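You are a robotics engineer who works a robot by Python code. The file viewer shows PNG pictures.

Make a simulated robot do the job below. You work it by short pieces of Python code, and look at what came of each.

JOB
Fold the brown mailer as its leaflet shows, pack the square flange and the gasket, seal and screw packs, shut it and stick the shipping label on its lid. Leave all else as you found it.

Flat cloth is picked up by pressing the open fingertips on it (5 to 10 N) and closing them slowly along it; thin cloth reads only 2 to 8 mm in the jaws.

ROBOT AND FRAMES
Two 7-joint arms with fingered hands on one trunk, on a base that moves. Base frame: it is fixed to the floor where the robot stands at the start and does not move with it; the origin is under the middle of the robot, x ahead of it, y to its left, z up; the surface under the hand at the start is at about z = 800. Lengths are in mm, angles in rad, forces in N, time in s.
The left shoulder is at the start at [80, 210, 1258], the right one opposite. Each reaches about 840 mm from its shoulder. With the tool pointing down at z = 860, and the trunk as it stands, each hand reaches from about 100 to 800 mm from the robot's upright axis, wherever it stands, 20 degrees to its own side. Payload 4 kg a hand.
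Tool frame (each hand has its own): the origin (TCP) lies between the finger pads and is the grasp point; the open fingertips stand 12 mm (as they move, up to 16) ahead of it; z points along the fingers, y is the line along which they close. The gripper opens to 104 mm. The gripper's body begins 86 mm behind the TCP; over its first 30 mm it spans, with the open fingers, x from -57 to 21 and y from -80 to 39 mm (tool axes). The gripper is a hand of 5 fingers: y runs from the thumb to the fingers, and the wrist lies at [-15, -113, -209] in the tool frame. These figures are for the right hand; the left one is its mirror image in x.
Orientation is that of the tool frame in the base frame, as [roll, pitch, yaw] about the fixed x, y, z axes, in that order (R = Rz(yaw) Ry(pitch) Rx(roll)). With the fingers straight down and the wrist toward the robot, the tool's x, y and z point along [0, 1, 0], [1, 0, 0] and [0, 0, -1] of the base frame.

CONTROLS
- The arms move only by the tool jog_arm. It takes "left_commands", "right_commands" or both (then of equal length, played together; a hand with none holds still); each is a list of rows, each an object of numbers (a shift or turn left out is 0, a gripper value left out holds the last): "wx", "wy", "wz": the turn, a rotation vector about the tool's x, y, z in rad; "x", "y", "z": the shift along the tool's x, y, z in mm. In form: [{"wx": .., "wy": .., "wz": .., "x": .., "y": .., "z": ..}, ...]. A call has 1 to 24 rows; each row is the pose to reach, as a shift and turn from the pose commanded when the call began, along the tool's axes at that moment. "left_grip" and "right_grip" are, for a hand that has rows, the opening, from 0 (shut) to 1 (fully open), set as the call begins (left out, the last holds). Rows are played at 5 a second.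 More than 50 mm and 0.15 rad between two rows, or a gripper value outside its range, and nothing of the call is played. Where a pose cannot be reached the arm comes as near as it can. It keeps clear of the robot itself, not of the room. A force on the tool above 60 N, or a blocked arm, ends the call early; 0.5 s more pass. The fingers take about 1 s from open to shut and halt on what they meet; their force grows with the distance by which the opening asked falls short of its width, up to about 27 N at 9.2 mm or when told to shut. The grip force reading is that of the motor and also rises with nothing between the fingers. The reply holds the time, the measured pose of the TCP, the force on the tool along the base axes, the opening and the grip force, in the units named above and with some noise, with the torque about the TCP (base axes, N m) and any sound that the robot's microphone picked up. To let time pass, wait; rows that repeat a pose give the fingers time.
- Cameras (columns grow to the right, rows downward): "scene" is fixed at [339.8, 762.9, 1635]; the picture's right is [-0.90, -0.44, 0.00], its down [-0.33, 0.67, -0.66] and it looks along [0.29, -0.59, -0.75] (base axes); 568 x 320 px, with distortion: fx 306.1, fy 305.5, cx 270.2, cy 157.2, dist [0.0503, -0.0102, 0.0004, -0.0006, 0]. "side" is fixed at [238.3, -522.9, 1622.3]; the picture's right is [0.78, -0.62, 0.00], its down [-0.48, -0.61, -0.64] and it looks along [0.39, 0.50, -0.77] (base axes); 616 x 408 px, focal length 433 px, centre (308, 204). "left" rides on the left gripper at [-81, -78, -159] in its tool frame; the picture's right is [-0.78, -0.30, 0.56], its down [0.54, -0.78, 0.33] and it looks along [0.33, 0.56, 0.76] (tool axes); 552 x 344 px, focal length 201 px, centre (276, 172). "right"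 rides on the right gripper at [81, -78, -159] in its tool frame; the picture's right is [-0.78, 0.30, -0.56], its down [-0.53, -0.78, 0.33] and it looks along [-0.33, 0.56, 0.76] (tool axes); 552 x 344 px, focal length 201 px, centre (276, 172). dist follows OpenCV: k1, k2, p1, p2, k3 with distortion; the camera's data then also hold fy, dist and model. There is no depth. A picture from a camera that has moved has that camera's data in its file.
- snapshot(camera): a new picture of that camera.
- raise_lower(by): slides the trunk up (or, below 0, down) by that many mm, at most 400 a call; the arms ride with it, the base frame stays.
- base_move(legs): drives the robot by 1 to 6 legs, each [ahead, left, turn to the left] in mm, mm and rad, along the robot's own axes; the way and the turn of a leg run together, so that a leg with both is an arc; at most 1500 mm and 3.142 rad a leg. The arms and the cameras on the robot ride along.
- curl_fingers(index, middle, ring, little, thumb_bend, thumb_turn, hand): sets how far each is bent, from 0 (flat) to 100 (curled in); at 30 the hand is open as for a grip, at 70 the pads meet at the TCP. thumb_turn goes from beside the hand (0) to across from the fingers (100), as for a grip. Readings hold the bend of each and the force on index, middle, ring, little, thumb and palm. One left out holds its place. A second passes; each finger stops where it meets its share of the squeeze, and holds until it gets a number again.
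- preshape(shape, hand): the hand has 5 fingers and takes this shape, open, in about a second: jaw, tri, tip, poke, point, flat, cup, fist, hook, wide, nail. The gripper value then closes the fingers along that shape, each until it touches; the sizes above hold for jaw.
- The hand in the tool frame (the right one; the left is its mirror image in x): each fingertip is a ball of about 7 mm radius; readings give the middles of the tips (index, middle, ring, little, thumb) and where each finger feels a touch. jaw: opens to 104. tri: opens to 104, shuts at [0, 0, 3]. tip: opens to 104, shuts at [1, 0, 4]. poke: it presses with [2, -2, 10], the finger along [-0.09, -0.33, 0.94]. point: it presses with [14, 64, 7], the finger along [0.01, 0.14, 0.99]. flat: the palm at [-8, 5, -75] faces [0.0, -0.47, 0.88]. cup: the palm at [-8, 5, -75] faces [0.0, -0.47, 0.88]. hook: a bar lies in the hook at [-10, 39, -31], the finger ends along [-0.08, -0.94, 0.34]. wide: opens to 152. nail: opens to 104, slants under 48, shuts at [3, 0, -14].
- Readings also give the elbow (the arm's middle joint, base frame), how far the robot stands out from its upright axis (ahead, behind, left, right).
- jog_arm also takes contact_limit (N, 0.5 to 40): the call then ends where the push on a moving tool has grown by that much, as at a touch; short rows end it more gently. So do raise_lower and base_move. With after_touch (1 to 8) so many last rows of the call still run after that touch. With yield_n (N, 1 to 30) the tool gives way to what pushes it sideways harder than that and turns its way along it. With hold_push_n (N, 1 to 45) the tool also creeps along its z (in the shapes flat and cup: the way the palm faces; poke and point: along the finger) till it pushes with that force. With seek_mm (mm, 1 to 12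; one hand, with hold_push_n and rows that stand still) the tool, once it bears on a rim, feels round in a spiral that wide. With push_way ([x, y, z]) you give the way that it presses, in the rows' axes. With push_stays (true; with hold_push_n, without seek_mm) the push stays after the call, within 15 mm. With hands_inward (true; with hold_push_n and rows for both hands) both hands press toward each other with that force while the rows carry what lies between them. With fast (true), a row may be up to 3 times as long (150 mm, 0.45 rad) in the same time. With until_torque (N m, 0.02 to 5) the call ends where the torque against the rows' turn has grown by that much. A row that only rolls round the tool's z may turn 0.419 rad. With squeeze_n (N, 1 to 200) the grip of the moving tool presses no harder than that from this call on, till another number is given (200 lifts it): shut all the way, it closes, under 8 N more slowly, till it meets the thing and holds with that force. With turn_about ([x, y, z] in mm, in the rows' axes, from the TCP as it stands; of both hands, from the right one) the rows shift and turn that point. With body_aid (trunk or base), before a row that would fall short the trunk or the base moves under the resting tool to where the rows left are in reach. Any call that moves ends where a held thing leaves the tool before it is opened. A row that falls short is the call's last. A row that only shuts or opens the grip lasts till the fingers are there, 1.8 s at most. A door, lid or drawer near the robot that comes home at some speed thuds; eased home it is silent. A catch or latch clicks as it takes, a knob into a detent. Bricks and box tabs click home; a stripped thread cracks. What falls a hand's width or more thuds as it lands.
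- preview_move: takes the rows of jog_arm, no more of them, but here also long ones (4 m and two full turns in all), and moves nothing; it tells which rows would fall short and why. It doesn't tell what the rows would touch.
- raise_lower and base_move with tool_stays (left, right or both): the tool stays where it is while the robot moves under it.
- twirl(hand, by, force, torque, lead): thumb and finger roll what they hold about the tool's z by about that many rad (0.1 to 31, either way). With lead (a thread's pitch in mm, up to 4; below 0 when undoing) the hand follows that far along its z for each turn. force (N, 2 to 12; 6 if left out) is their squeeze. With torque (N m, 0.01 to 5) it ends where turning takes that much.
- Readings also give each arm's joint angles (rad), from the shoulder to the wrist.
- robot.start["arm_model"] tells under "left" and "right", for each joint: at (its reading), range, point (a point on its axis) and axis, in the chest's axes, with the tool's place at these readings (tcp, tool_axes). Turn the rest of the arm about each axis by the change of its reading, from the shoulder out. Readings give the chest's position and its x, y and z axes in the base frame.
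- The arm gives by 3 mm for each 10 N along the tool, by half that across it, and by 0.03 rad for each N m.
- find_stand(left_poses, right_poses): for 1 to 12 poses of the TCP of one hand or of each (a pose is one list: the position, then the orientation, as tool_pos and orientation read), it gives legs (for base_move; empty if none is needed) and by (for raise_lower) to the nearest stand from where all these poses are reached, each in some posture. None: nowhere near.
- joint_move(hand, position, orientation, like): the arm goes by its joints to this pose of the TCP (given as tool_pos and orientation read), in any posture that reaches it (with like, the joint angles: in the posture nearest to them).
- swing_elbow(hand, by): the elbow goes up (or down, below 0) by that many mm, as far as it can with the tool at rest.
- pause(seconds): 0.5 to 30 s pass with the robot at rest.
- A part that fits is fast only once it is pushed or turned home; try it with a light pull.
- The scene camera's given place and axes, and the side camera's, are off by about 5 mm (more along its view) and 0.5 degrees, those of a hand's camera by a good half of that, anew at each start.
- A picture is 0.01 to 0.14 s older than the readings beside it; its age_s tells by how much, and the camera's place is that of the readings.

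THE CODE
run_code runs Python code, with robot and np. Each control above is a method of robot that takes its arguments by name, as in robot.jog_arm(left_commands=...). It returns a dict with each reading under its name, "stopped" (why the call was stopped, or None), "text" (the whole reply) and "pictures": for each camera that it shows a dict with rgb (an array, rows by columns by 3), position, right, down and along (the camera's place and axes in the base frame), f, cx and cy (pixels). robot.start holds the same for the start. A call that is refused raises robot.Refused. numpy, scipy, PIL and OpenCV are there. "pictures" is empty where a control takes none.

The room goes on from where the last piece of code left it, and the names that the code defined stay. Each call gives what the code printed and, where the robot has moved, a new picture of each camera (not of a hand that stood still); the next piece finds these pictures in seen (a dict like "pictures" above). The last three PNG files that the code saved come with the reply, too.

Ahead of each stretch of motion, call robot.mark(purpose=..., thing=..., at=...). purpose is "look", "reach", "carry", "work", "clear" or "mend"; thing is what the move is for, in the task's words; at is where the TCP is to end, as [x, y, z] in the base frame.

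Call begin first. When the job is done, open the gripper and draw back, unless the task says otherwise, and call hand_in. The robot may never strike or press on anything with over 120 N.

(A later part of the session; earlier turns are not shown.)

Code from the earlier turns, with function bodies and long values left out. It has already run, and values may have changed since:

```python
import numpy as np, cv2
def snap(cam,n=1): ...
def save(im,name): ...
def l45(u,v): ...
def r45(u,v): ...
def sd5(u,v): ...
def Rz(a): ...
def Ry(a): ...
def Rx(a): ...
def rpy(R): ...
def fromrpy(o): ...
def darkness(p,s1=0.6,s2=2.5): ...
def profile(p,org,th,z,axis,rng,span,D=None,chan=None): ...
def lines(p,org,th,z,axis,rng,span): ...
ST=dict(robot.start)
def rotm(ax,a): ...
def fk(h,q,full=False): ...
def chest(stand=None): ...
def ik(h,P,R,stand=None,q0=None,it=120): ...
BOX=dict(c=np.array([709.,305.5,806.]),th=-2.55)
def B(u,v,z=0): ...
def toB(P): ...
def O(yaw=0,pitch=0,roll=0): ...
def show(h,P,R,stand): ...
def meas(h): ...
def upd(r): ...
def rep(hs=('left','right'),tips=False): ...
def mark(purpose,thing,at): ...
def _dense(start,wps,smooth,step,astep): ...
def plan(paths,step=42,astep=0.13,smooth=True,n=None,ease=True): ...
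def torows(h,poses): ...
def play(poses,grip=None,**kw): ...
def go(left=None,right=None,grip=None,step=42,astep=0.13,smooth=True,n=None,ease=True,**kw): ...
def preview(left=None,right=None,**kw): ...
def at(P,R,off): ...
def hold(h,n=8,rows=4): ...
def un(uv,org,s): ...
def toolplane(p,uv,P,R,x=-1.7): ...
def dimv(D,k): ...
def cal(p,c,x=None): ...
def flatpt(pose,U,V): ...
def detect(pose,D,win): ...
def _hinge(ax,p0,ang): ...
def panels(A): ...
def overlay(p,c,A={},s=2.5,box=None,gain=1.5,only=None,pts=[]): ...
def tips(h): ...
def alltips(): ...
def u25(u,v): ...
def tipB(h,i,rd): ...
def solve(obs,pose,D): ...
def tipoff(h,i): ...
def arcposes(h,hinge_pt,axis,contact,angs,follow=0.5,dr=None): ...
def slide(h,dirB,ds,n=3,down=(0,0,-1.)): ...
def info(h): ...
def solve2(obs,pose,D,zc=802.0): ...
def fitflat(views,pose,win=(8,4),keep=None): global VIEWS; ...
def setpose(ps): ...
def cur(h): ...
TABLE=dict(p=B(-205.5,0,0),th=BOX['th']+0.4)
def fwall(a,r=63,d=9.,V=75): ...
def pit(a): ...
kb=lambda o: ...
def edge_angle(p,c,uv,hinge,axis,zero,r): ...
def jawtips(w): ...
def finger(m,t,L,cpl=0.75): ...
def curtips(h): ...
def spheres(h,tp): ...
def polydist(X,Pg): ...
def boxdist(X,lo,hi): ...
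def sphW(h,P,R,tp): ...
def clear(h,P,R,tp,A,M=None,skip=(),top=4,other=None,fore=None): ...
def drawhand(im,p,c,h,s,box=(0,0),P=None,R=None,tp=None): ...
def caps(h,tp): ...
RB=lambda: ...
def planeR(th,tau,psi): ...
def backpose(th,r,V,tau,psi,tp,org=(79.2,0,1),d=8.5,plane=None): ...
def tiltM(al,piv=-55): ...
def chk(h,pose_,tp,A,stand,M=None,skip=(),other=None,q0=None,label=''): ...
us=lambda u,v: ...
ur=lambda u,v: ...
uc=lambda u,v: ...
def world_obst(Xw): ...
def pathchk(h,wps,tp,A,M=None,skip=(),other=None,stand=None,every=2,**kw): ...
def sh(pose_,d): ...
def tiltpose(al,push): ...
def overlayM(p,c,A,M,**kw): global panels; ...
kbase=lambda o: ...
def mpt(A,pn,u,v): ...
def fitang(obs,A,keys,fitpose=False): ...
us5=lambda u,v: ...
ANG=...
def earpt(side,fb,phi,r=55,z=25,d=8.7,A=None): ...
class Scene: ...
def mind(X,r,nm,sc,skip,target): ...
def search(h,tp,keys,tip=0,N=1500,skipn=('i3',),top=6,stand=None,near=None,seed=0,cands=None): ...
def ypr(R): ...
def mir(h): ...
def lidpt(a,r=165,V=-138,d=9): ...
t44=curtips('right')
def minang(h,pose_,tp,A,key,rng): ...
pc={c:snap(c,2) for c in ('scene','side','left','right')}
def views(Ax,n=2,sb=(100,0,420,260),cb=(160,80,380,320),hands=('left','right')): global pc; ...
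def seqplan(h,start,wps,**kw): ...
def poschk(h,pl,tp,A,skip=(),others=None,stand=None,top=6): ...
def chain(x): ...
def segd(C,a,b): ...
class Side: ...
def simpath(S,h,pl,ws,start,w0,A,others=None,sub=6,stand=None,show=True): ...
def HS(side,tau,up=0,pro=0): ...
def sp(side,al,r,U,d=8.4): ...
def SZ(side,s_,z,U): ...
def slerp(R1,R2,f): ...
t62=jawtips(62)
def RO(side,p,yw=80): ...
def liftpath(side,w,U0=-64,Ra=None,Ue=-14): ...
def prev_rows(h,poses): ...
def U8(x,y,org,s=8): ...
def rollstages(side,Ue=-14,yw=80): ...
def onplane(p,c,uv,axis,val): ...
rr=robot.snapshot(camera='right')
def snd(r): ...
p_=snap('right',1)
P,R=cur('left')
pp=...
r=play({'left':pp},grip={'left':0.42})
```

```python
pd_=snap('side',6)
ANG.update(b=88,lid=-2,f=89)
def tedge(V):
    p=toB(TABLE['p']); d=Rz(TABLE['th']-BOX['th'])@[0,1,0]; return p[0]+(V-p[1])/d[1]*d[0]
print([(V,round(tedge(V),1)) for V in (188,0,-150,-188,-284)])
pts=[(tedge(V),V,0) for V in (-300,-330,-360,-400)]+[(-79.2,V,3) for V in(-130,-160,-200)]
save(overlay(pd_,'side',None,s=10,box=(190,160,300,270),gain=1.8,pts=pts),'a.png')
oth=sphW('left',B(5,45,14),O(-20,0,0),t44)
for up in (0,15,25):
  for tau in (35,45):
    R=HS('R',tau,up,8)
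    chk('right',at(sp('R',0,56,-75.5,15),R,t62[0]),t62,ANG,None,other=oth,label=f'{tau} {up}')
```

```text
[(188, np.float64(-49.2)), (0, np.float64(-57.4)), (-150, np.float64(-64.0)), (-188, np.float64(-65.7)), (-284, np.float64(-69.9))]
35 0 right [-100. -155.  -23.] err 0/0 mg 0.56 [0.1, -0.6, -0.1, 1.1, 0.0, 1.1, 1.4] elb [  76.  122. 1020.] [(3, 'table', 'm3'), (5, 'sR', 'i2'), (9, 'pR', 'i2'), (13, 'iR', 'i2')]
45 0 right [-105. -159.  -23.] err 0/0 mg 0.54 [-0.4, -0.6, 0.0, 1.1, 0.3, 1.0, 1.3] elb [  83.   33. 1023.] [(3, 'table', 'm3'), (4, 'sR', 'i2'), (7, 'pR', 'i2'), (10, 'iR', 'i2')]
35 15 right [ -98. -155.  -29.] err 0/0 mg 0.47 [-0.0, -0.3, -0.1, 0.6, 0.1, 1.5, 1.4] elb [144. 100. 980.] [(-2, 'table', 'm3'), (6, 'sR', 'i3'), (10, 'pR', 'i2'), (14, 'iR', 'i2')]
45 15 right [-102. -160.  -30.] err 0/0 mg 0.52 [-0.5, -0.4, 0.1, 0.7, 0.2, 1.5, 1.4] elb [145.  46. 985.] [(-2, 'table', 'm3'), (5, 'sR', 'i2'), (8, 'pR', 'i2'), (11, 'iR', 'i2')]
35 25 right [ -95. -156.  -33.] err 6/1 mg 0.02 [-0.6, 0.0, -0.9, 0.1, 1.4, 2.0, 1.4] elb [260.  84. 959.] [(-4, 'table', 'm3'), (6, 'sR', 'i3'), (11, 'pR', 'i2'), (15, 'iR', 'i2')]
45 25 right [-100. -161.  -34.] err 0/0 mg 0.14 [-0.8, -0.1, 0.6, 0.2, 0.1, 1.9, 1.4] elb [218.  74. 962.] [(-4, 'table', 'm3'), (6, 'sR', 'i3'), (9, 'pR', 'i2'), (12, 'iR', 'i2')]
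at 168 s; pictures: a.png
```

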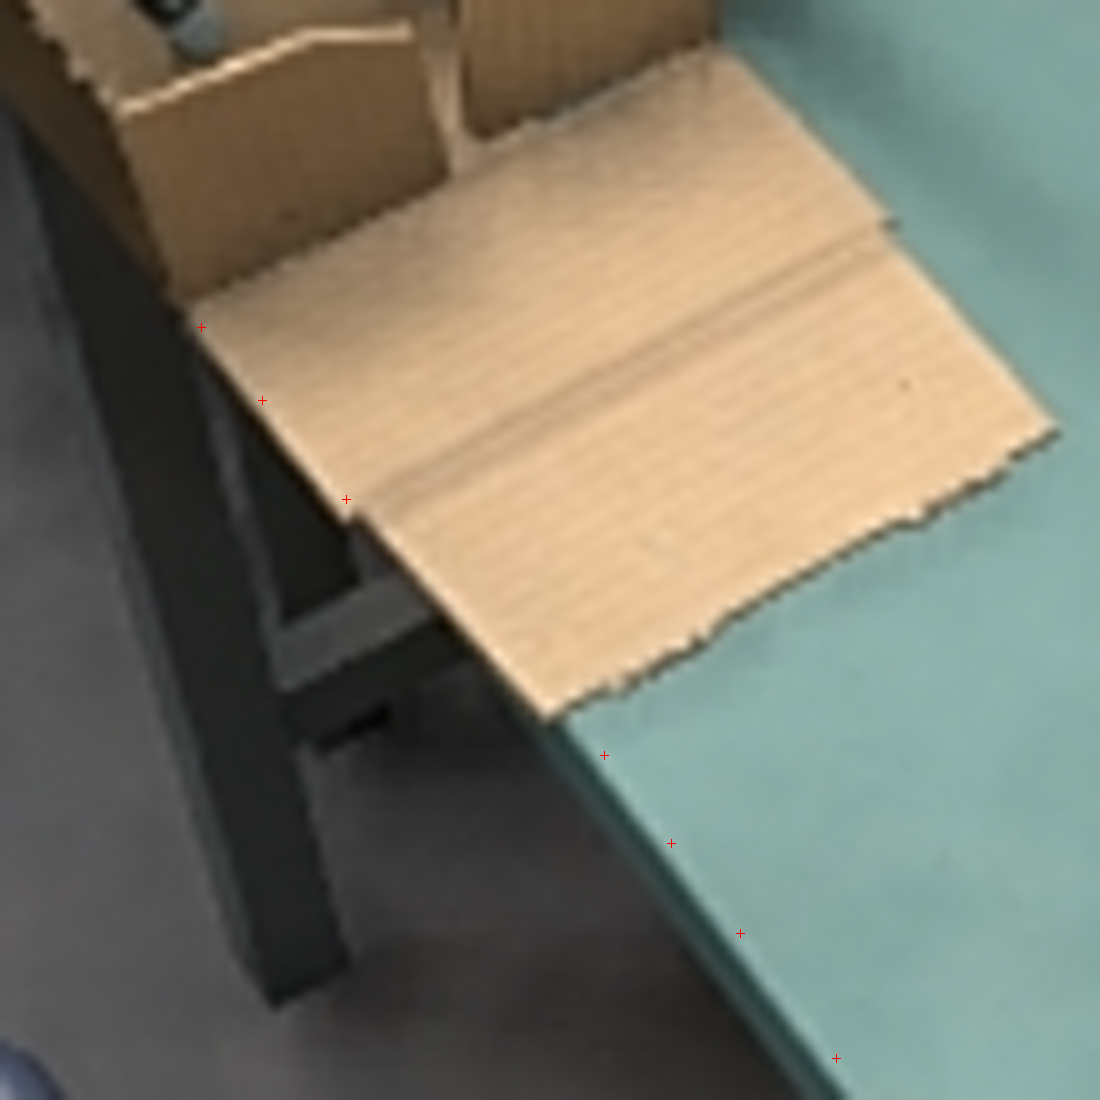

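```python
TABLE['p']=np.array(TABLE['p'],float)+[-1.5,0,0]
Lhold=(B(-2,48,17),O(-70,0,0))
chk('left',Lhold,t44,ANG,None,label='hold')
oth=sphW('left',Lhold[0]-[0,0,3],Lhold[1],t44)
def liftR(w=62,U0=-76,Ue=-14,yw=80):
    side='R'; ti=jawtips(w)[0]; Ra=HS('R',45,-6,4); Rb=RO('R',58,yw)
    st=at(sp(side,0,56,U0,17),Ra,ti)
    W=[at(sp(side,12,56,U0),Ra,ti),at(sp(side,38,60,U0+1),slerp(Ra,Rb,.08),ti),at(sp(side,60,72,U0+5),slerp(Ra,Rb,.36),ti),at(sp(side,72,92,-48),slerp(Ra,Rb,.68),ti),
       at(SZ(side,3,124,Ue-4),Rb,ti)]
    return st,W,Ra
stR,WR,RaR=liftR()
pC=seqplan('right',stR,WR,step=24,astep=.135)
S=Side('R'); simpath(S,'right',pC,[62]*len(pC),stR,62,ANG,oth)
R40=O(0,0,40)
wr=[(B(0,-48,60),O(0,0,2)),(B(-4,-75,104),O(0,0,12)),(B(-30,-150,108),O(0,0,32)),at(B(-85,-198,78),slerp(R40,RaR,.6),t62[0]),at(B(-122,-188,28),slerp(R40,RaR,.95),t62[0]),at(B(-108,-182,-13),RaR,t62[0]),at(sp('R',0,56,-90,17),RaR,t62[0])]
r2=plan({'right':wr},step=40,astep=.14)['right']; n=len(r2)
l2=plan({'left':[(B(-6,85,104),O(-71,5,0)),(B(-3,56,80),O(-70,2,0)),Lhold]},n=n)['left']
poschk('right',r2,t62,ANG,others=[sphW('left',*p,t44) for p in l2]); poschk('left',l2,t44,ANG)
C_,D_,E_=rollstages('R')
prev_rows('right',r2+[stR]+pC+C_+D_+E_)
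```

```text
hold left [-2. 48. 17.] err 11/2 mg 0.02 [-1.8, -0.2, 1.6, 1.7, 0.7, -1.3, -0.9] elb [275. 584. 965.] [(3, 'base', 'i3'), (6, 'table', 'i3'), (21, 'lid', 'palm'), (22, 'iL', 't1')]
0 w 62 [4.0, -0.0, -0.0] {('w', 'i2'): (np.float64(0.2), 71)} | mg 0.45 e0 [(2, 'table', 'i3'), (43, 'base', 't3')]
1 w 62 [27.0, -0.0, -0.0] {('w', 'i3'): (np.float64(1.7), 57)} | mg 0.41 e0 [(3, 'table', 'm3'), (44, 'efR', 't3')]
2 w 62 [41.0, -0.0, -0.0] {('w', 'i3'): (np.float64(2.4), 61)} | mg 0.41 e0 [(2, 'table', 'r3'), (46, 'efR', 'i3')]
3 w 62 [47.0, -0.0, -0.0] {('w', 'i3'): (np.float64(2.3), 64)} | mg 0.44 e0 [(4, 'table', 'l3'), (43, 'efR', 'i3')]
4 w 62 [52.0, -0.0, -0.0] {('w', 'i3'): (np.float64(2.2), 67)} | mg 0.46 e0 [(2, 'table', 'l3'), (41, 'efR', 'i3')]
5 w 62 [56.0, -0.0, -0.0] {('w', 'i3'): (np.float64(2.2), 69)} | mg 0.49 e0 [(9, 'table', 'l3'), (39, 'efR', 'i3')]
6 w 62 [60.0, -0.0, -0.0] {('w', 'i3'): (np.float64(2.1), 73)} | mg 0.52 e0 [(18, 'table', 'l3'), (37, 'efR', 'i3')]
7 w 62 [64.0, -0.0, -0.0] {('w', 'i3'): (np.float64(1.0), 77), ('p', 'i3'): (np.float64(1.0), 0)} | mg 0.54 e0 [(27, 'table', 'l3'), (35, 'efR', 'i3')]
8 w 62 [66.0, 2.0, -0.0] {('p', 'i3'): (np.float64(1.9), 4)} | mg 0.57 e0 [(33, 'table', 'palm'), (34, 'efR', 'i3')]
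9 w 62 [67.0, 4.0, 0.0] {('p', 'i3'): (np.float64(0.8), 7), ('i', 'i3'): (np.float64(0.9), 1)} | mg 0.60 e0 [(33, 'efR', 'i3'), (33, 'table', 't3')]
10 w 62 [69.0, 6.0, 2.0] {('i', 'i3'): (np.float64(1.7), 4)} | mg 0.57 e0 [(24, 'table', 't3'), (32, 'efR', 'i3')]
11 w 62 [72.0, 7.0, 4.0] {('i', 'i3'): (np.float64(1.6), 8)} | mg 0.54 e0 [(19, 'table', 't3'), (30, 'efR', 'i3')]
12 w 62 [75.0, 9.0, 6.0] {('i', 'i3'): (np.float64(1.6), 13)} | mg 0.51 e0 [(19, 'table', 'wrist'), (28, 'efR', 'i3')]
13 w 62 [77.0, 11.0, 8.0] {('i', 'i3'): (np.float64(1.5), 19)} | mg 0.48 e0 [(15, 'table', 'fore'), (29, 'efR', 'i3')]
14 w 62 [80.0, 13.0, 11.0] {('i', 'i3'): (np.float64(1.4), 26)} | mg 0.37 e0 [(29, 'table', 'fore'), (32, 'efR', 'i3')]
15 w 62 [81.0, 16.0, 14.0] {('i', 'i3'): (np.float64(1.4), 35)} | mg 0.26 e0 [(36, 'efR', 't3'), (44, 'ebR', 'r3')]
16 w 62 [81.0, 17.0, 15.0] {('i', 'i3'): (np.float64(1.3), 39)} | mg 0.22 e0 [(34, 'efR', 't3'), (41, 'ebR', 't3')]
right 17 rows, margin 0.38 err 0 [(6, 'base', 't3', 0), (9, 'table', 't3', 0), (11, 'sR', 'i3', 16), (17, 'ebR', 'm3', 4), (18, 'pR', 'i2', 16), (21, 'efR', 't3', 4)]
left 17 rows, margin 0.02 err 33 [(3, 'base', 'i3', 16), (6, 'table', 'i3', 16), (9, 'pL', 't3', 1), (9, 'sL', 't3', 1), (10, 'iL', 't3', 2), (16, 'efL', 't3', 1)]
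41 every row is in reach
right fingertips at the last pose, as now bent (base frame): [[556.0, 216.0, 836.0], [573.0, 216.0, 836.0], [589.0, 215.0, 839.0], [604.0, 215.0, 851.0], [557.0, 159.0, 829.0]]
at 168 s; pictures: scene, side
```

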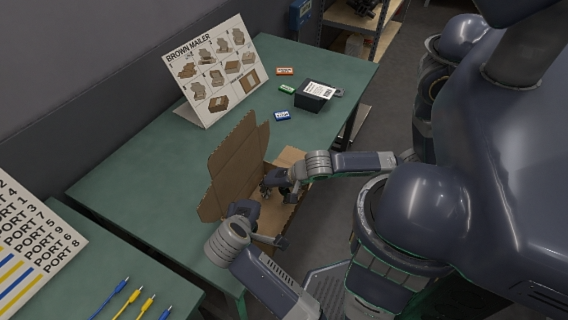

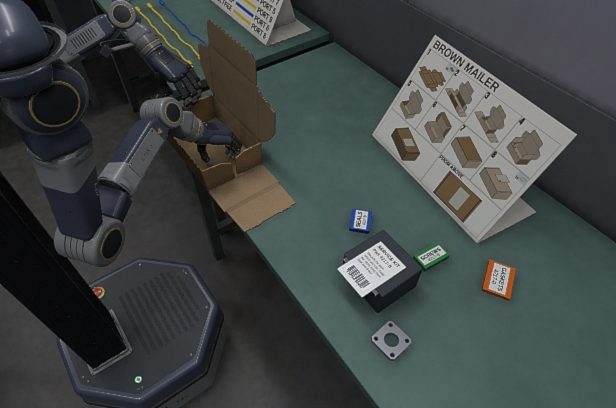

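```python
Lhold=(B(-1,44,17),O(-30,0,0)); chk('left',Lhold,t44,ANG,None,label='hold')
l2=plan({'left':[(B(-6,88,106),O(-62,5,0)),(B(-3,54,84),O(-42,2,0)),Lhold]},n=n-3)['left']; l2=[cur('left')]+l2+[l2[-1]]*2
poschk('left',l2,t44,ANG); poschk('right',r2,t44,ANG,others=[sphW('left',*p,t44) for p in l2])
mark('reach','right side flap, under its front edge; left hand to the mailer floor',r2[-1][0])
r=play({'left':l2,'right':r2}); rep()
mark('work','mailer floor, held down',B(-1,44,13))
r=hold('left',22,4); rep(tips=True)
views(ANG)
```

```text
hold left [-1. 44. 17.] err 0/0 mg 0.71 [-1.0, -0.2, 0.5, 1.9, 0.1, -1.1, -0.0] elb [230. 576. 967.] [(3, 'base', 'i3'), (6, 'table', 'i3'), (23, 'b', 'r1'), (26, 'lid', 'palm')]
left 17 rows, margin 0.21 err 0 [(3, 'base', 'i3', 14), (6, 'table', 'i3', 14), (10, 'pL', 't3', 1), (10, 'sL', 't3', 1), (12, 'iL', 't3', 2), (16, 'efL', 't3', 1)]
right 17 rows, margin 0.38 err 0 [(6, 'base', 't3', 0), (9, 'table', 't3', 0), (16, 'sR', 'i3', 16), (19, 'ebR', 'r3', 3), (21, 'efR', 't3', 4), (24, 'pR', 'i2', 16)]
t 173.2 stopped: None {}
  left box [-2.  43.5 15.8] F [-0.3  0.7 -0.5] w 43.7 gf 0.0 ff [0.0, 0.0, 0.1, 0.0, 0.1, 0.1] q [-1.44, -0.27, 0.85, 1.87, 0.11, -1.06, 0.16]
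  right box [-125.5 -159.4  -13.9] F [0.2 0.5 0.2] w 43.4 gf 0.0 ff [0.0, 0.1, 0.0, 0.1, 0.0, 0.0] q [1.42, -0.62, 0.16, 1.31, 1.42, -1.63, -0.96]
t 174.5 stopped: None {}
  left box [-0.4 44.  14. ] F [-0.1  2.4 23.5] w 43.4 gf 0.1 ff [8.1, 3.4, 0.0, 0.0, 12.2, 0.1] q [-1.44, -0.27, 0.85, 1.86, 0.11, -1.03, 0.16]
    tips tool [[-5.3, 27.9, 3.2], [11.5, 28.2, 3.9], [28.1, 29.5, 0.6], [43.7, 31.0, -11.9], [-0.3, -30.0, 2.6]] 
    tips box [[21.2, 25.5, 10.9], [29.8, 39.9, 10.1], [39.1, 53.7, 13.3], [48.2, 66.6, 25.7], [-26.6, 58.6, 11.3]]
  right box [-124.9 -159.4  -12.3] F [ 0.1  0.9 -0.3] w 43.4 gf 0.2 ff [0.0, 0.0, 0.0, 0.0, 0.0, 0.0] q [1.42, -0.62, 0.16, 1.31, 1.42, -1.62, -0.96]
    tips tool [[6.1, 29.7, 4.1], [-10.8, 29.2, 4.8], [-26.9, 29.6, 0.6], [-42.2, 32.3, -10.8], [0.4, -30.8, 3.1]] 
    tips box [[-100.2, -177.0, -7.9], [-102.3, -177.5, -24.7], [-107.0, -182.1, -40.0], [-115.0, -193.2, -53.5], [-144.5, -135.5, -11.3]]
at 174 s; pictures: scene, right, left, side, a.png, c.png
```

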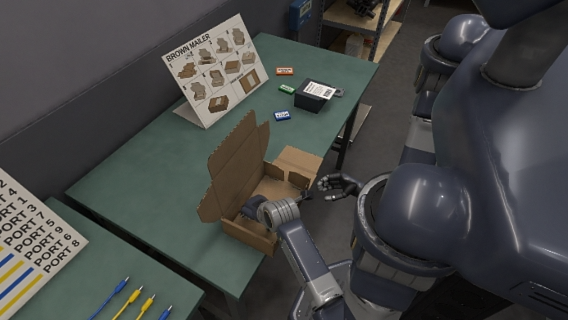

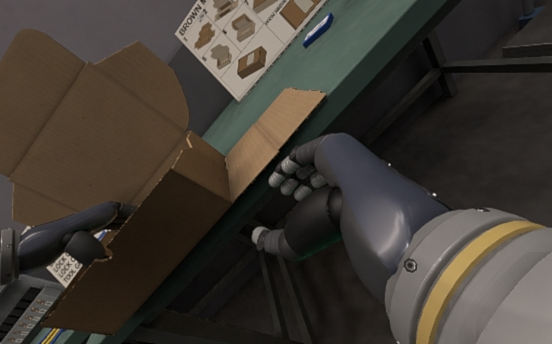

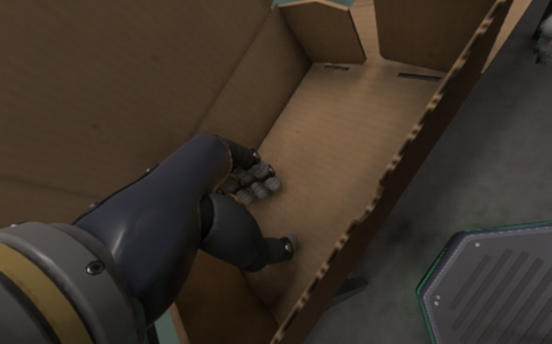

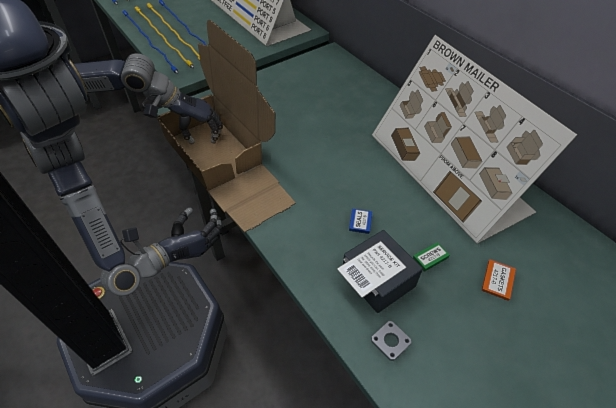

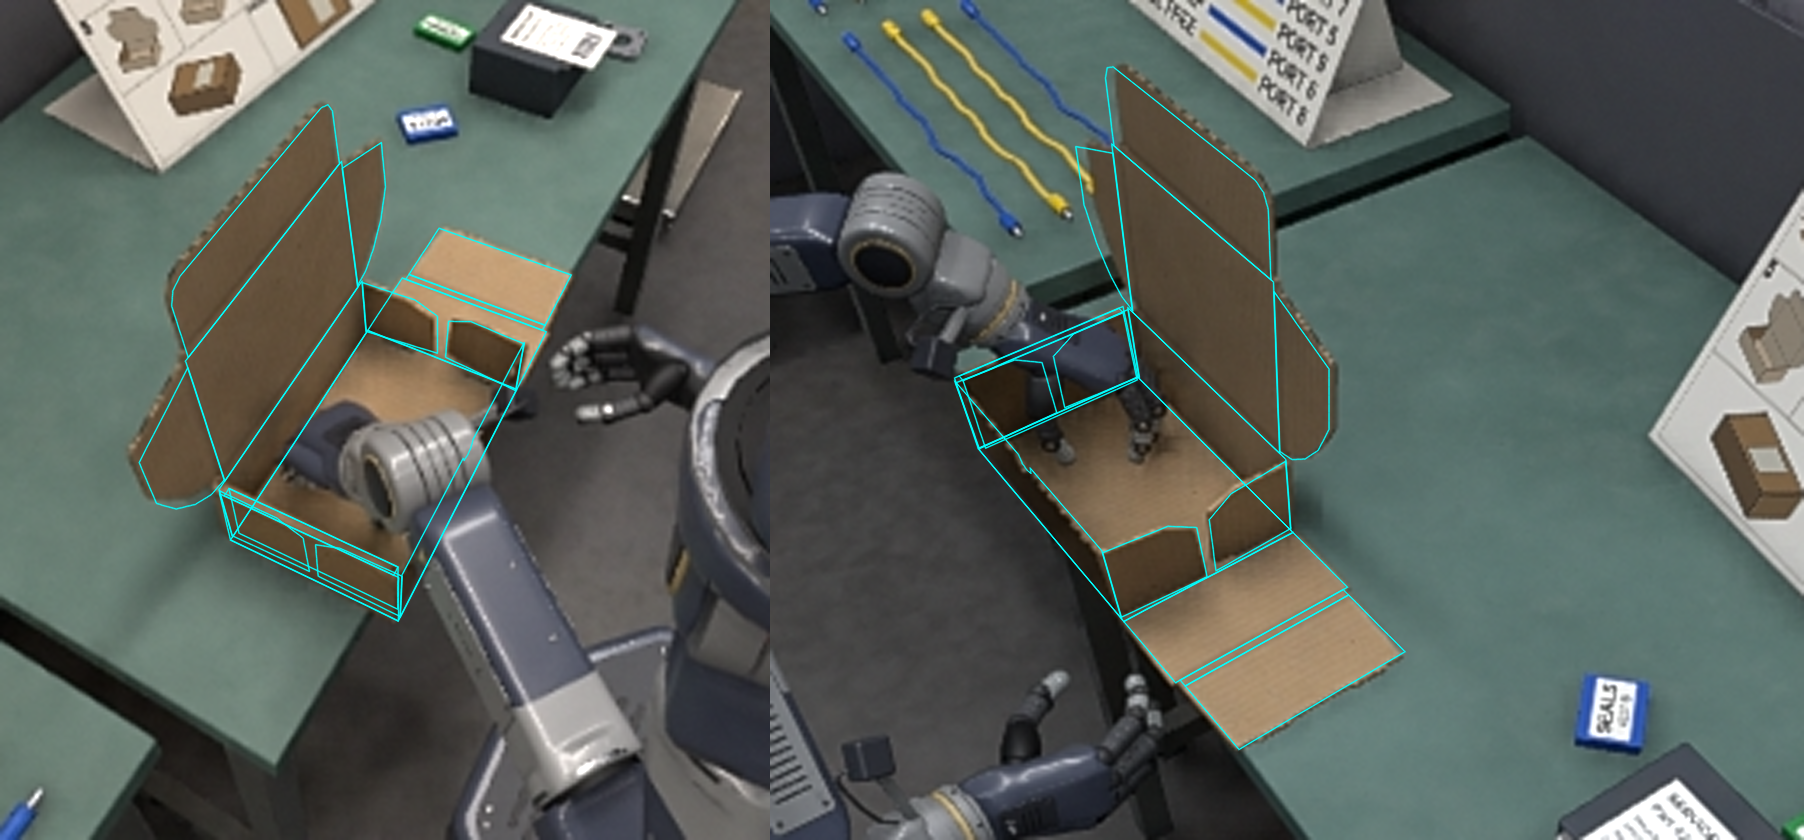

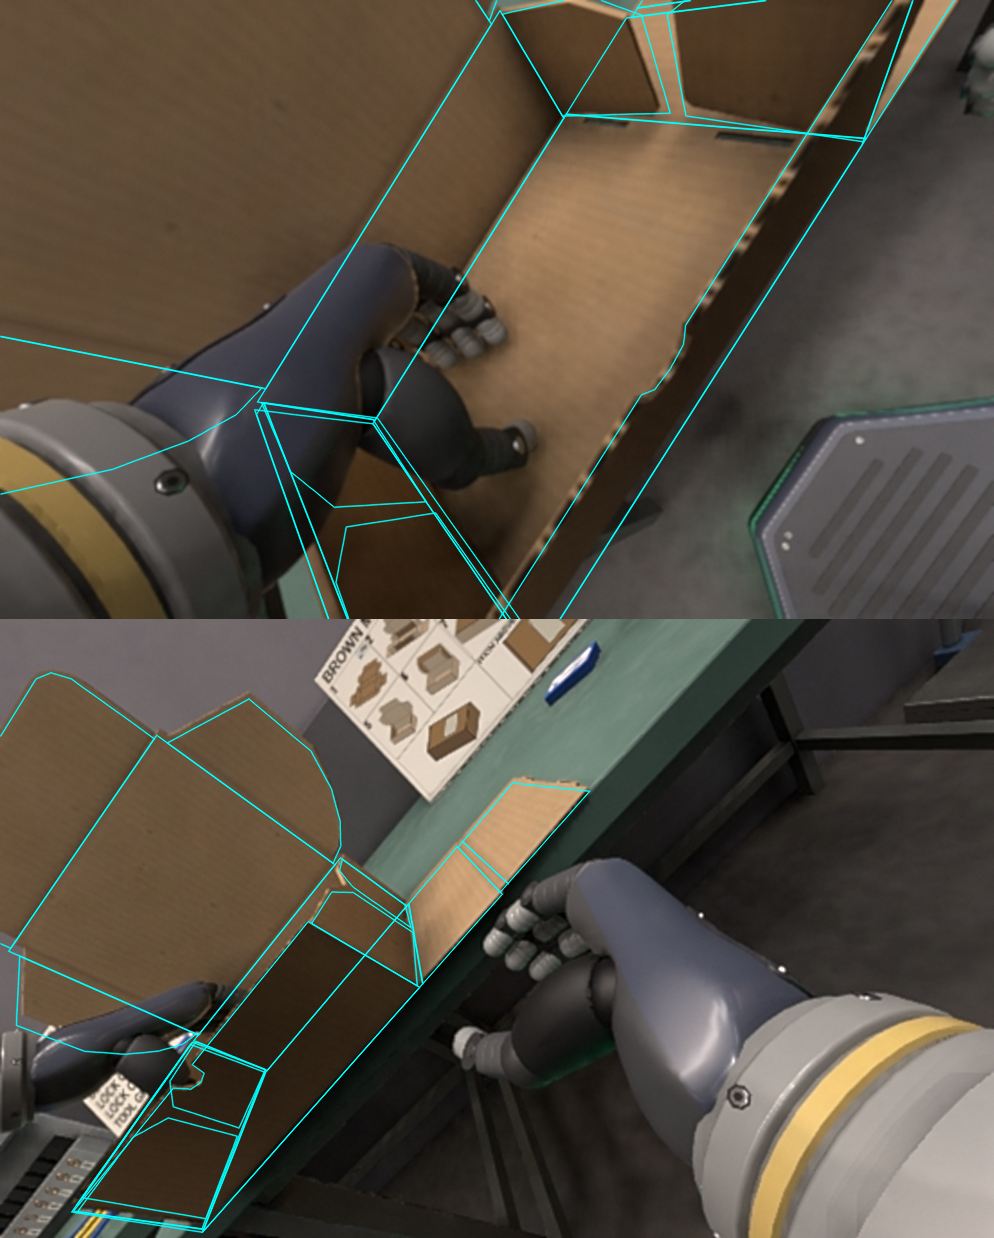

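```python
oth=sphW('left',*meas('left'),curtips('left'))
def liftR(w=62,U0=-76.5,Ue=-14,yw=80):
    side='R'; ti=jawtips(w)[0]; Ra=HS('R',45,-6,4); Rb=RO('R',53,yw)
    st=at(sp(side,0,56,U0,16),Ra,ti)
    W=[at(sp(side,12,56,U0),Ra,ti),at(sp(side,38,60,U0+1),slerp(Ra,Rb,.08),ti),at(sp(side,60,72,U0+5),slerp(Ra,Rb,.36),ti),at(sp(side,73,96,-48),slerp(Ra,Rb,.66),ti),
       at(SZ(side,3,125,Ue-4),Rb,ti)]
    return st,W,Ra
stR,WR,RaR=liftR()
pre=at(sp('R',0,56,-90,16),RaR,t62[0])
C_,D_,E_=rollstages('R'); C_[0]=at(SZ('R',-30,116,-14),RO('R',47),t62[0])
pC=seqplan('right',stR,WR+C_,step=22,astep=.135)
S=Side('R'); simpath(S,'right',pC,[62]*len(pC),stR,62,ANG,oth)
prev_rows('right',[pre,stR]+pC+D_+E_)
```

```text
0 w 62 [4.0, -0.0, -0.0] {('w', 'i3'): (np.float64(0.2), 64)} | mg 0.51 e0 [(3, 'table', 'i3'), (44, 'base', 't3')]
1 w 62 [27.0, -0.0, -0.0] {('w', 'i3'): (np.float64(1.7), 57)} | mg 0.49 e0 [(3, 'table', 'm3'), (45, 'efR', 't3')]
2 w 62 [41.0, -0.0, -0.0] {('w', 'i3'): (np.float64(2.4), 61)} | mg 0.53 e0 [(2, 'table', 'r3'), (46, 'efR', 'i3')]
3 w 62 [48.0, -0.0, -0.0] {('w', 'i3'): (np.float64(2.3), 64)} | mg 0.55 e0 [(4, 'table', 'l3'), (43, 'efR', 'i3')]
4 w 62 [53.0, -0.0, -0.0] {('w', 'i3'): (np.float64(2.2), 67)} | mg 0.51 e0 [(3, 'table', 'l3'), (41, 'efR', 'i3')]
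5 w 62 [57.0, -0.0, -0.0] {('w', 'i3'): (np.float64(2.2), 70)} | mg 0.47 e0 [(10, 'table', 'l3'), (39, 'efR', 'i3')]
6 w 62 [61.0, -0.0, -0.0] {('w', 'i3'): (np.float64(2.0), 74)} | mg 0.44 e0 [(21, 'table', 'l3'), (37, 'efR', 'i3')]
7 w 62 [65.0, 1.0, -0.0] {('w', 'i3'): (np.float64(0.6), 77), ('p', 'i3'): (np.float64(1.4), 2)} | mg 0.41 e0 [(32, 'table', 'l3'), (35, 'efR', 'i3')]
8 w 62 [67.0, 4.0, 0.0] {('p', 'i3'): (np.float64(0.9), 7), ('i', 'i3'): (np.float64(0.9), 0)} | mg 0.38 e0 [(34, 'efR', 'i3'), (39, 'f', 'i3')]
9 w 62 [69.0, 6.0, 3.0] {('i', 'i3'): (np.float64(1.7), 5)} | mg 0.35 e0 [(33, 'efR', 'i3'), (33, 'table', 't3')]
10 w 62 [71.0, 8.0, 5.0] {('i', 'i3'): (np.float64(1.6), 10)} | mg 0.34 e0 [(27, 'table', 't3'), (32, 'efR', 'i3')]
11 w 62 [73.0, 10.0, 7.0] {('i', 'i3'): (np.float64(1.5), 17)} | mg 0.36 e0 [(28, 'table', 't3'), (32, 'efR', 'i3')]
12 w 62 [74.0, 13.0, 10.0] {('i', 'i3'): (np.float64(1.5), 25)} | mg 0.39 e0 [(35, 'efR', 'i3'), (36, 'table', 'fore')]
13 w 62 [75.0, 16.0, 13.0] {('i', 'i3'): (np.float64(1.4), 34)} | mg 0.41 e0 [(40, 'efR', 'i3'), (46, 'table', 't3')]
14 w 62 [77.0, 18.0, 15.0] {('i', 'i3'): (np.float64(1.3), 40)} | mg 0.39 e0 [(44, 'efR', 'i3'), (48, 'ebR', 'r3')]
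15 w 62 [82.0, 18.0, 15.0] {('i', 'i3'): (np.float64(1.3), 40)} | mg 0.28 e0 [(38, 'efR', 't3'), (44, 'ebR', 't3')]
16 w 62 [90.0, 23.0, 19.0] {('i', 'i3'): (np.float64(1.8), 38)} | mg 0.29 e0 [(19, 'efR', 't3'), (27, 'ebR', 't3')]
17 w 62 [90.0, 39.0, 34.0] {('i', 'i3'): (np.float64(2.8), 43)} | mg 0.30 e0 [(4, 'efR', 't3'), (18, 'ebR', 't3')]
18 w 62 [88.0, 60.0, 38.0] {('w', 't3'): (np.float64(0.4), 44), ('i', 'i3'): (np.float64(1.4), 49), ('i', 'm3'): (np.float64(1.4), 47)} | mg 0.29 e0 [(1, 'efR', 't3'), (17, 'ebR', 't3')]
19 w 62 [85.0, 74.0, 38.0] {('w', 't3'): (np.float64(1.4), 39), ('i', 'i3'): (np.float64(0.1), 56), ('i', 'm3'): (np.float64(2.4), 54)} | mg 0.26 e0 [(2, 'efR', 't3'), (18, 'ebR', 't3')]
20 w 62 [84.0, 78.0, 38.0] {('w', 't3'): (np.float64(1.6), 38), ('i', 'm3'): (np.float64(2.4), 57)} | mg 0.24 e0 [(3, 'efR', 't3'), (19, 'ebR', 't3')]
26 every row is in reach
right fingertips at the last pose, as now bent (base frame): [[560.0, 217.0, 832.0], [577.0, 215.0, 832.0], [593.0, 214.0, 836.0], [608.0, 213.0, 848.0], [561.0, 158.0, 825.0]]
at 174 s; pictures: scene, side
```

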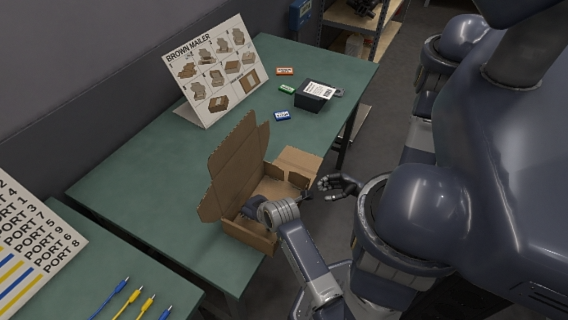

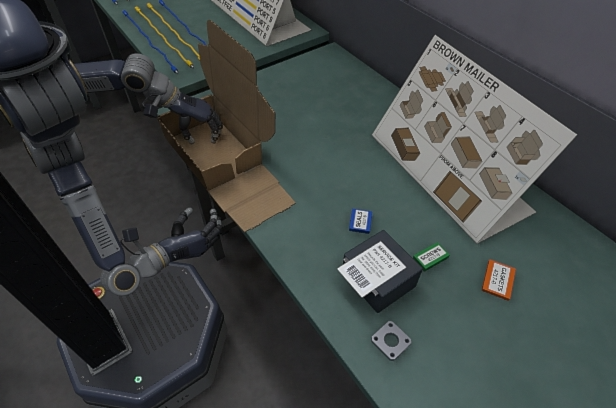

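```python
pC=seqplan('right',stR,WR,step=22,astep=.135)
mark('work','right side wall',WR[-1][0])
r=play({'right':[pre,stR,stR,pC[0],pC[1]]},grip={'right':0.59}); rep(('right',)); info('right')
if ST['right_finger forces'][0]>0.35 and r['stopped'] is None:
    r=play({'right':pC[2:]}); rep(); info('right')
views({**ANG,'sR':82,'pR':14,'iR':12})
```

```text
t 176.0 stopped: None {}
  right box [-107.4 -157.9   11.3] F [-0.8 -0.  -3. ] w 61.7 gf 0.0 ff [2.9, 0.0, 0.1, 0.0, 0.1, 0.1] q [1.43, -0.64, 0.09, 1.37, 1.46, -1.63, -0.95]
  right thumb/index [-133.6 -129.4    8.7] [ -76.6 -179.5   17.9] F [-0.8 -0.  -3. ] ff [2.9, 0.0, 0.1, 0.0, 0.1, 0.1] touch [[9.8, 36.3, 4.5], None, None, None, None]
t 179.5 stopped: None {}
  left box [-0.9 42.5 14.1] F [-0.3  1.4 20.7] w 43.1 gf 0.3 ff [7.2, 3.2, 0.1, 0.0, 11.3, 0.0] q [-1.44, -0.27, 0.85, 1.86, 0.12, -1.04, 0.16]
  right box [ -15.9 -159.5   96.5] F [ 0.5 -1.1 -0.3] w 62.2 gf 0.0 ff [0.7, 0.0, 0.0, 0.0, 0.0, 0.0] q [0.88, 0.16, -0.38, 1.27, 1.57, -1.94, -1.74]
  right thumb/index [ -18.2 -180.1   63.7] [ -18.8 -131.6  125.6] F [ 0.5 -1.1 -0.3] ff [0.7, 0.0, 0.0, 0.0, 0.0, 0.0] touch [[11.0, 41.3, 11.7], None, None, None, None]
at 179 s; pictures: scene, right, side, a.png, c.png
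```

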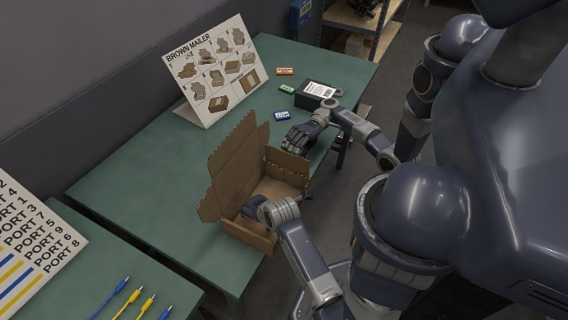

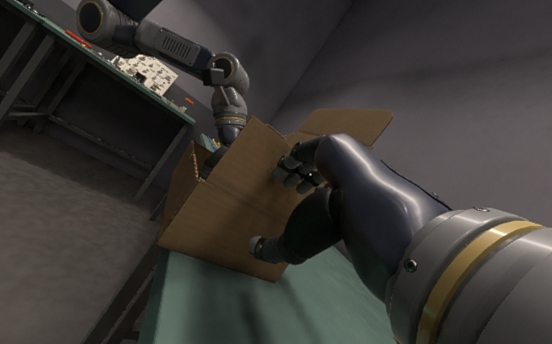

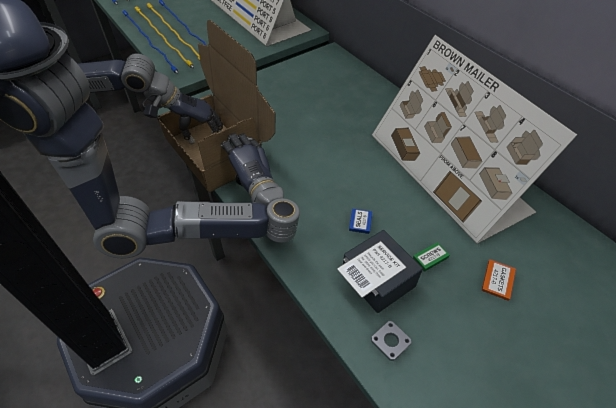

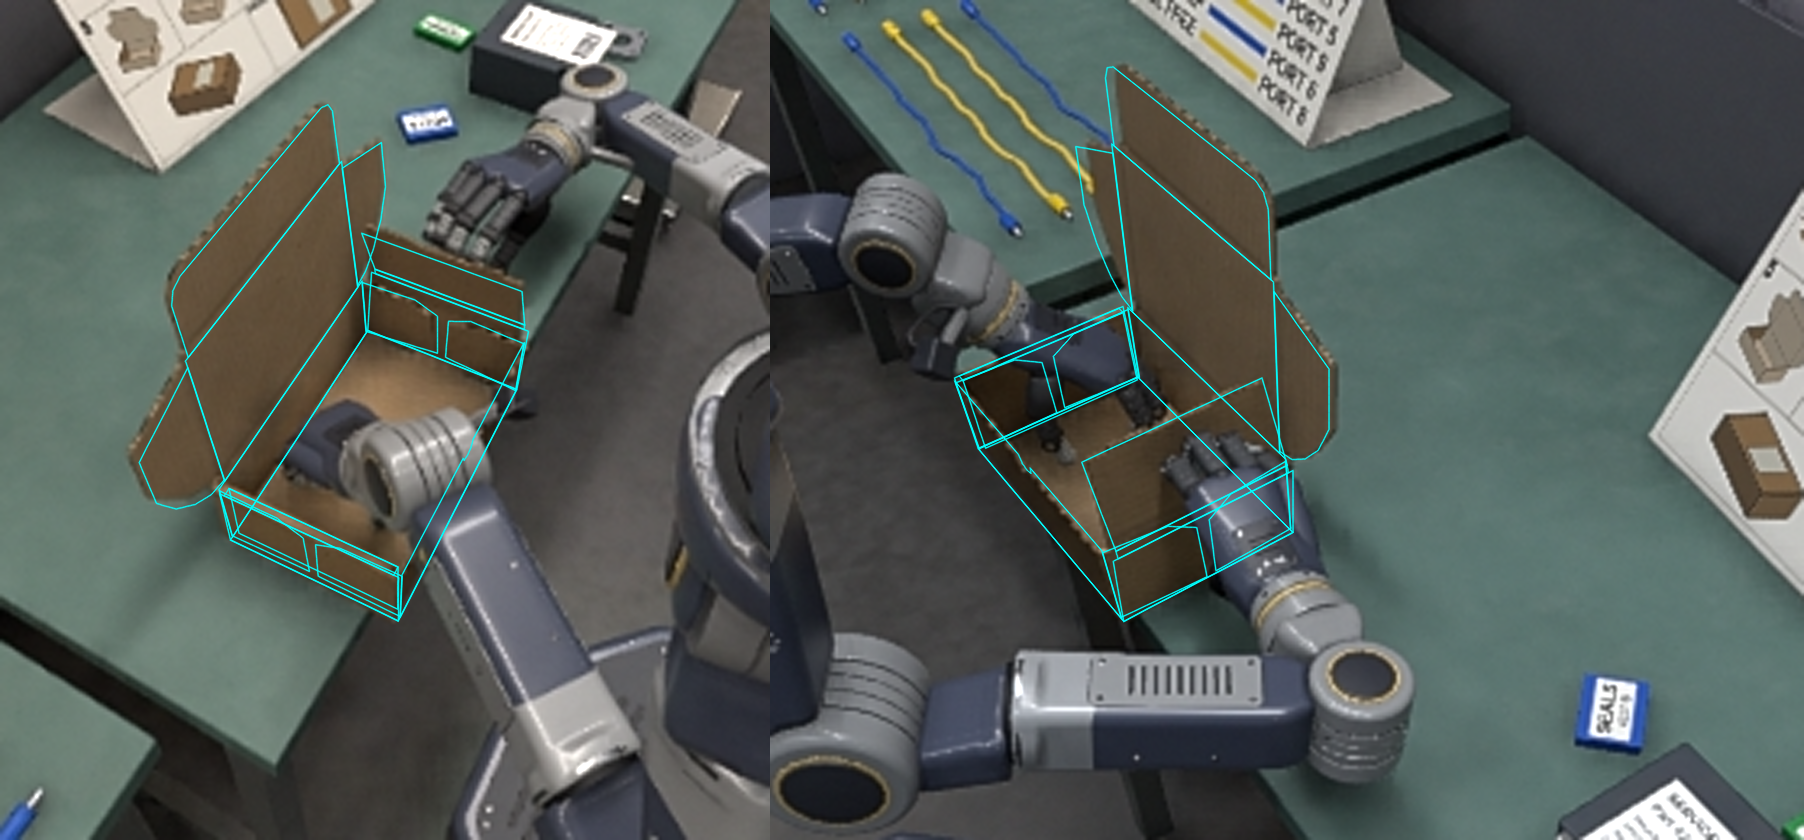

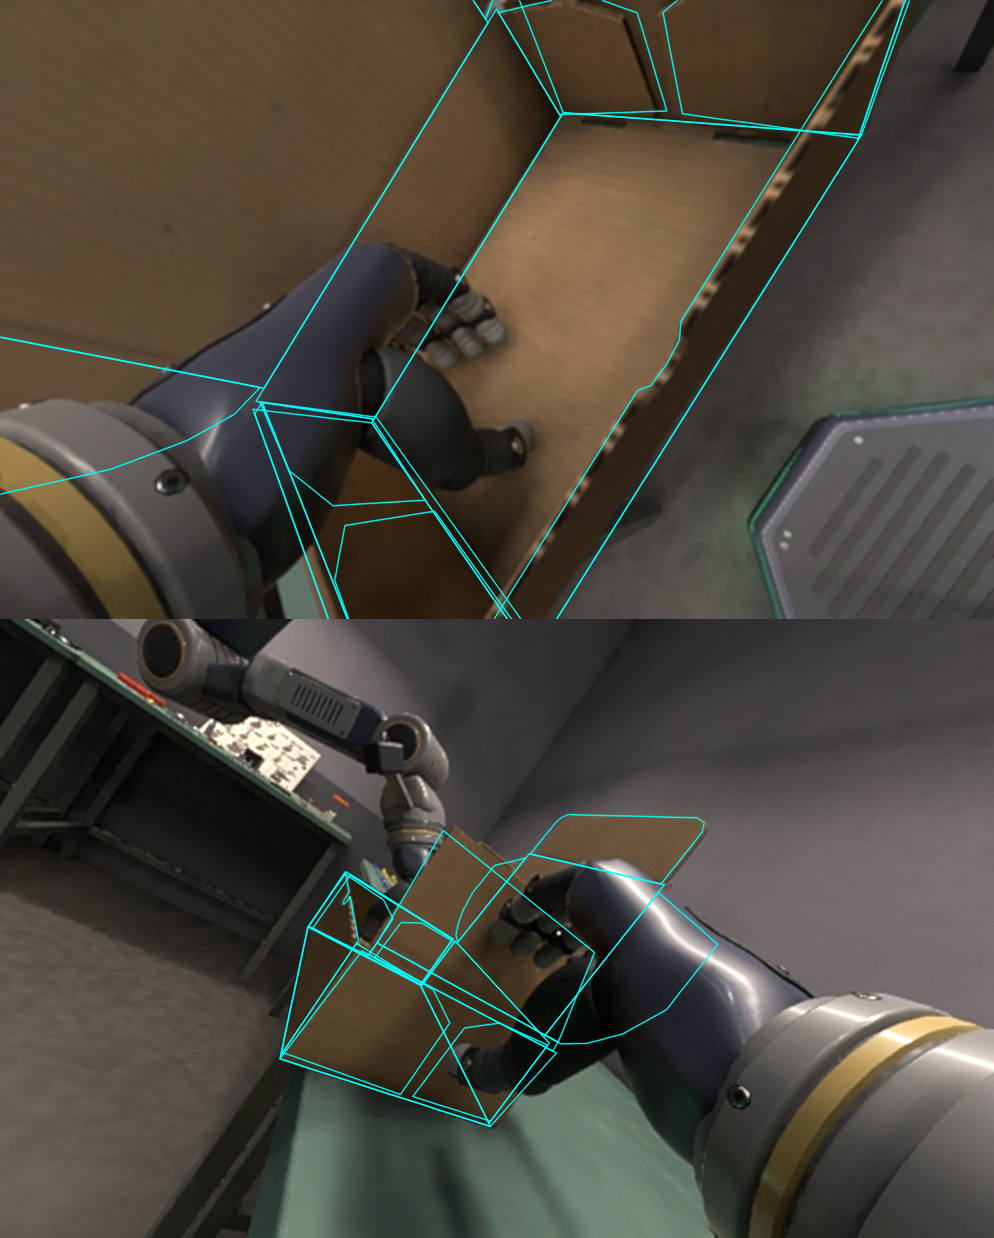

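```python
def pzR(w,s_,z,p,yw=80,Ue=-14): return at(SZ('R',s_,z,Ue),RO('R',p,yw),jawtips(w)[0])
C_=[pzR(62,-30,116,47),pzR(62,-51,94,37),pzR(62,-58,67,23)]
D_=[pzR(40,-47,52,15,82),pzR(40,-44,33,6,84)]
E_=[(SZ('R',-4.2,27,-10),RO('R',6,86))]
p1=plan({'right':C_},step=20,astep=.12)['right']
txt=robot.preview_move(right_commands=torows('right',p1+D_+E_))['text']; print(txt[:200])
if txt.startswith('every row'):
    mark('work','right inner flap, rolled over',E_[0][0])
    r=play({'right':p1}); rep(('right',)); info('right')
    if r['stopped'] is None and np.linalg.norm(ST['right_force'])<7:
        r=play({'right':plan({'right':D_},n=3,ease=False)['right']},grip={'right':40/104},squeeze_n=14); rep(); info('right')
views({**ANG,'sR':90,'pR':90,'iR':58},sb=(140,70,320,250),cb=(210,110,340,240))
```

```text
every row is in reach
right fingertips at the last pose, as now bent (base frame): [[559.0, 231.0, 827.0], [577.0, 228.0, 827.0], [593.0, 227.0, 831.0], [609.0, 226.0, 843.0], [560.0, 153.0, 820.0]]
t 181.3 stopped: None {}
  right box [ -15.3 -104.2   56.7] F [ 0.1 -0.1  1.8] w 62.2 gf 0.1 ff [0.0, 1.8, 0.0, 0.0, 0.0, 0.0] q [0.73, 0.04, -0.5, 1.62, 1.08, -1.68, -1.52]
  right thumb/index [ -20.5 -138.1   38.5] [-14.5 -66.6  68.1] F [ 0.1 -0.1  1.8] ff [0.0, 1.8, 0.0, 0.0, 0.0, 0.0] touch [None, [-14.4, 37.5, 10.6], None, None, None]
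t 183.1 stopped: None {}
  left box [-0.9 42.6 14.1] F [-1.2  1.9 21.4] w 43.1 gf 0.6 ff [7.7, 3.0, 0.0, 0.0, 10.6, 0.0] q [-1.44, -0.28, 0.85, 1.86, 0.12, -1.03, 0.16]
  right box [ -10.4 -109.2   33.4] F [-0.5 -2.8  1.7] w 38.9 gf 4.8 ff [1.8, 0.7, 0.1, 0.0, 5.7, 0.0] q [0.62, 0.13, -0.6, 1.65, 0.82, -1.66, -1.4]
  right thumb/index [ -13.5 -132.3   28.5] [-13.6 -85.2  32.8] F [-0.5 -2.8  1.7] ff [1.8, 0.7, 0.1, 0.0, 5.7, 0.0] touch [[6.4, 18.6, 6.6], [-10.6, 21.1, 6.0], None, None, [0.8, -19.6, 3.3]]
at 183 s; pictures: scene, right, side, a.png, c.png
```

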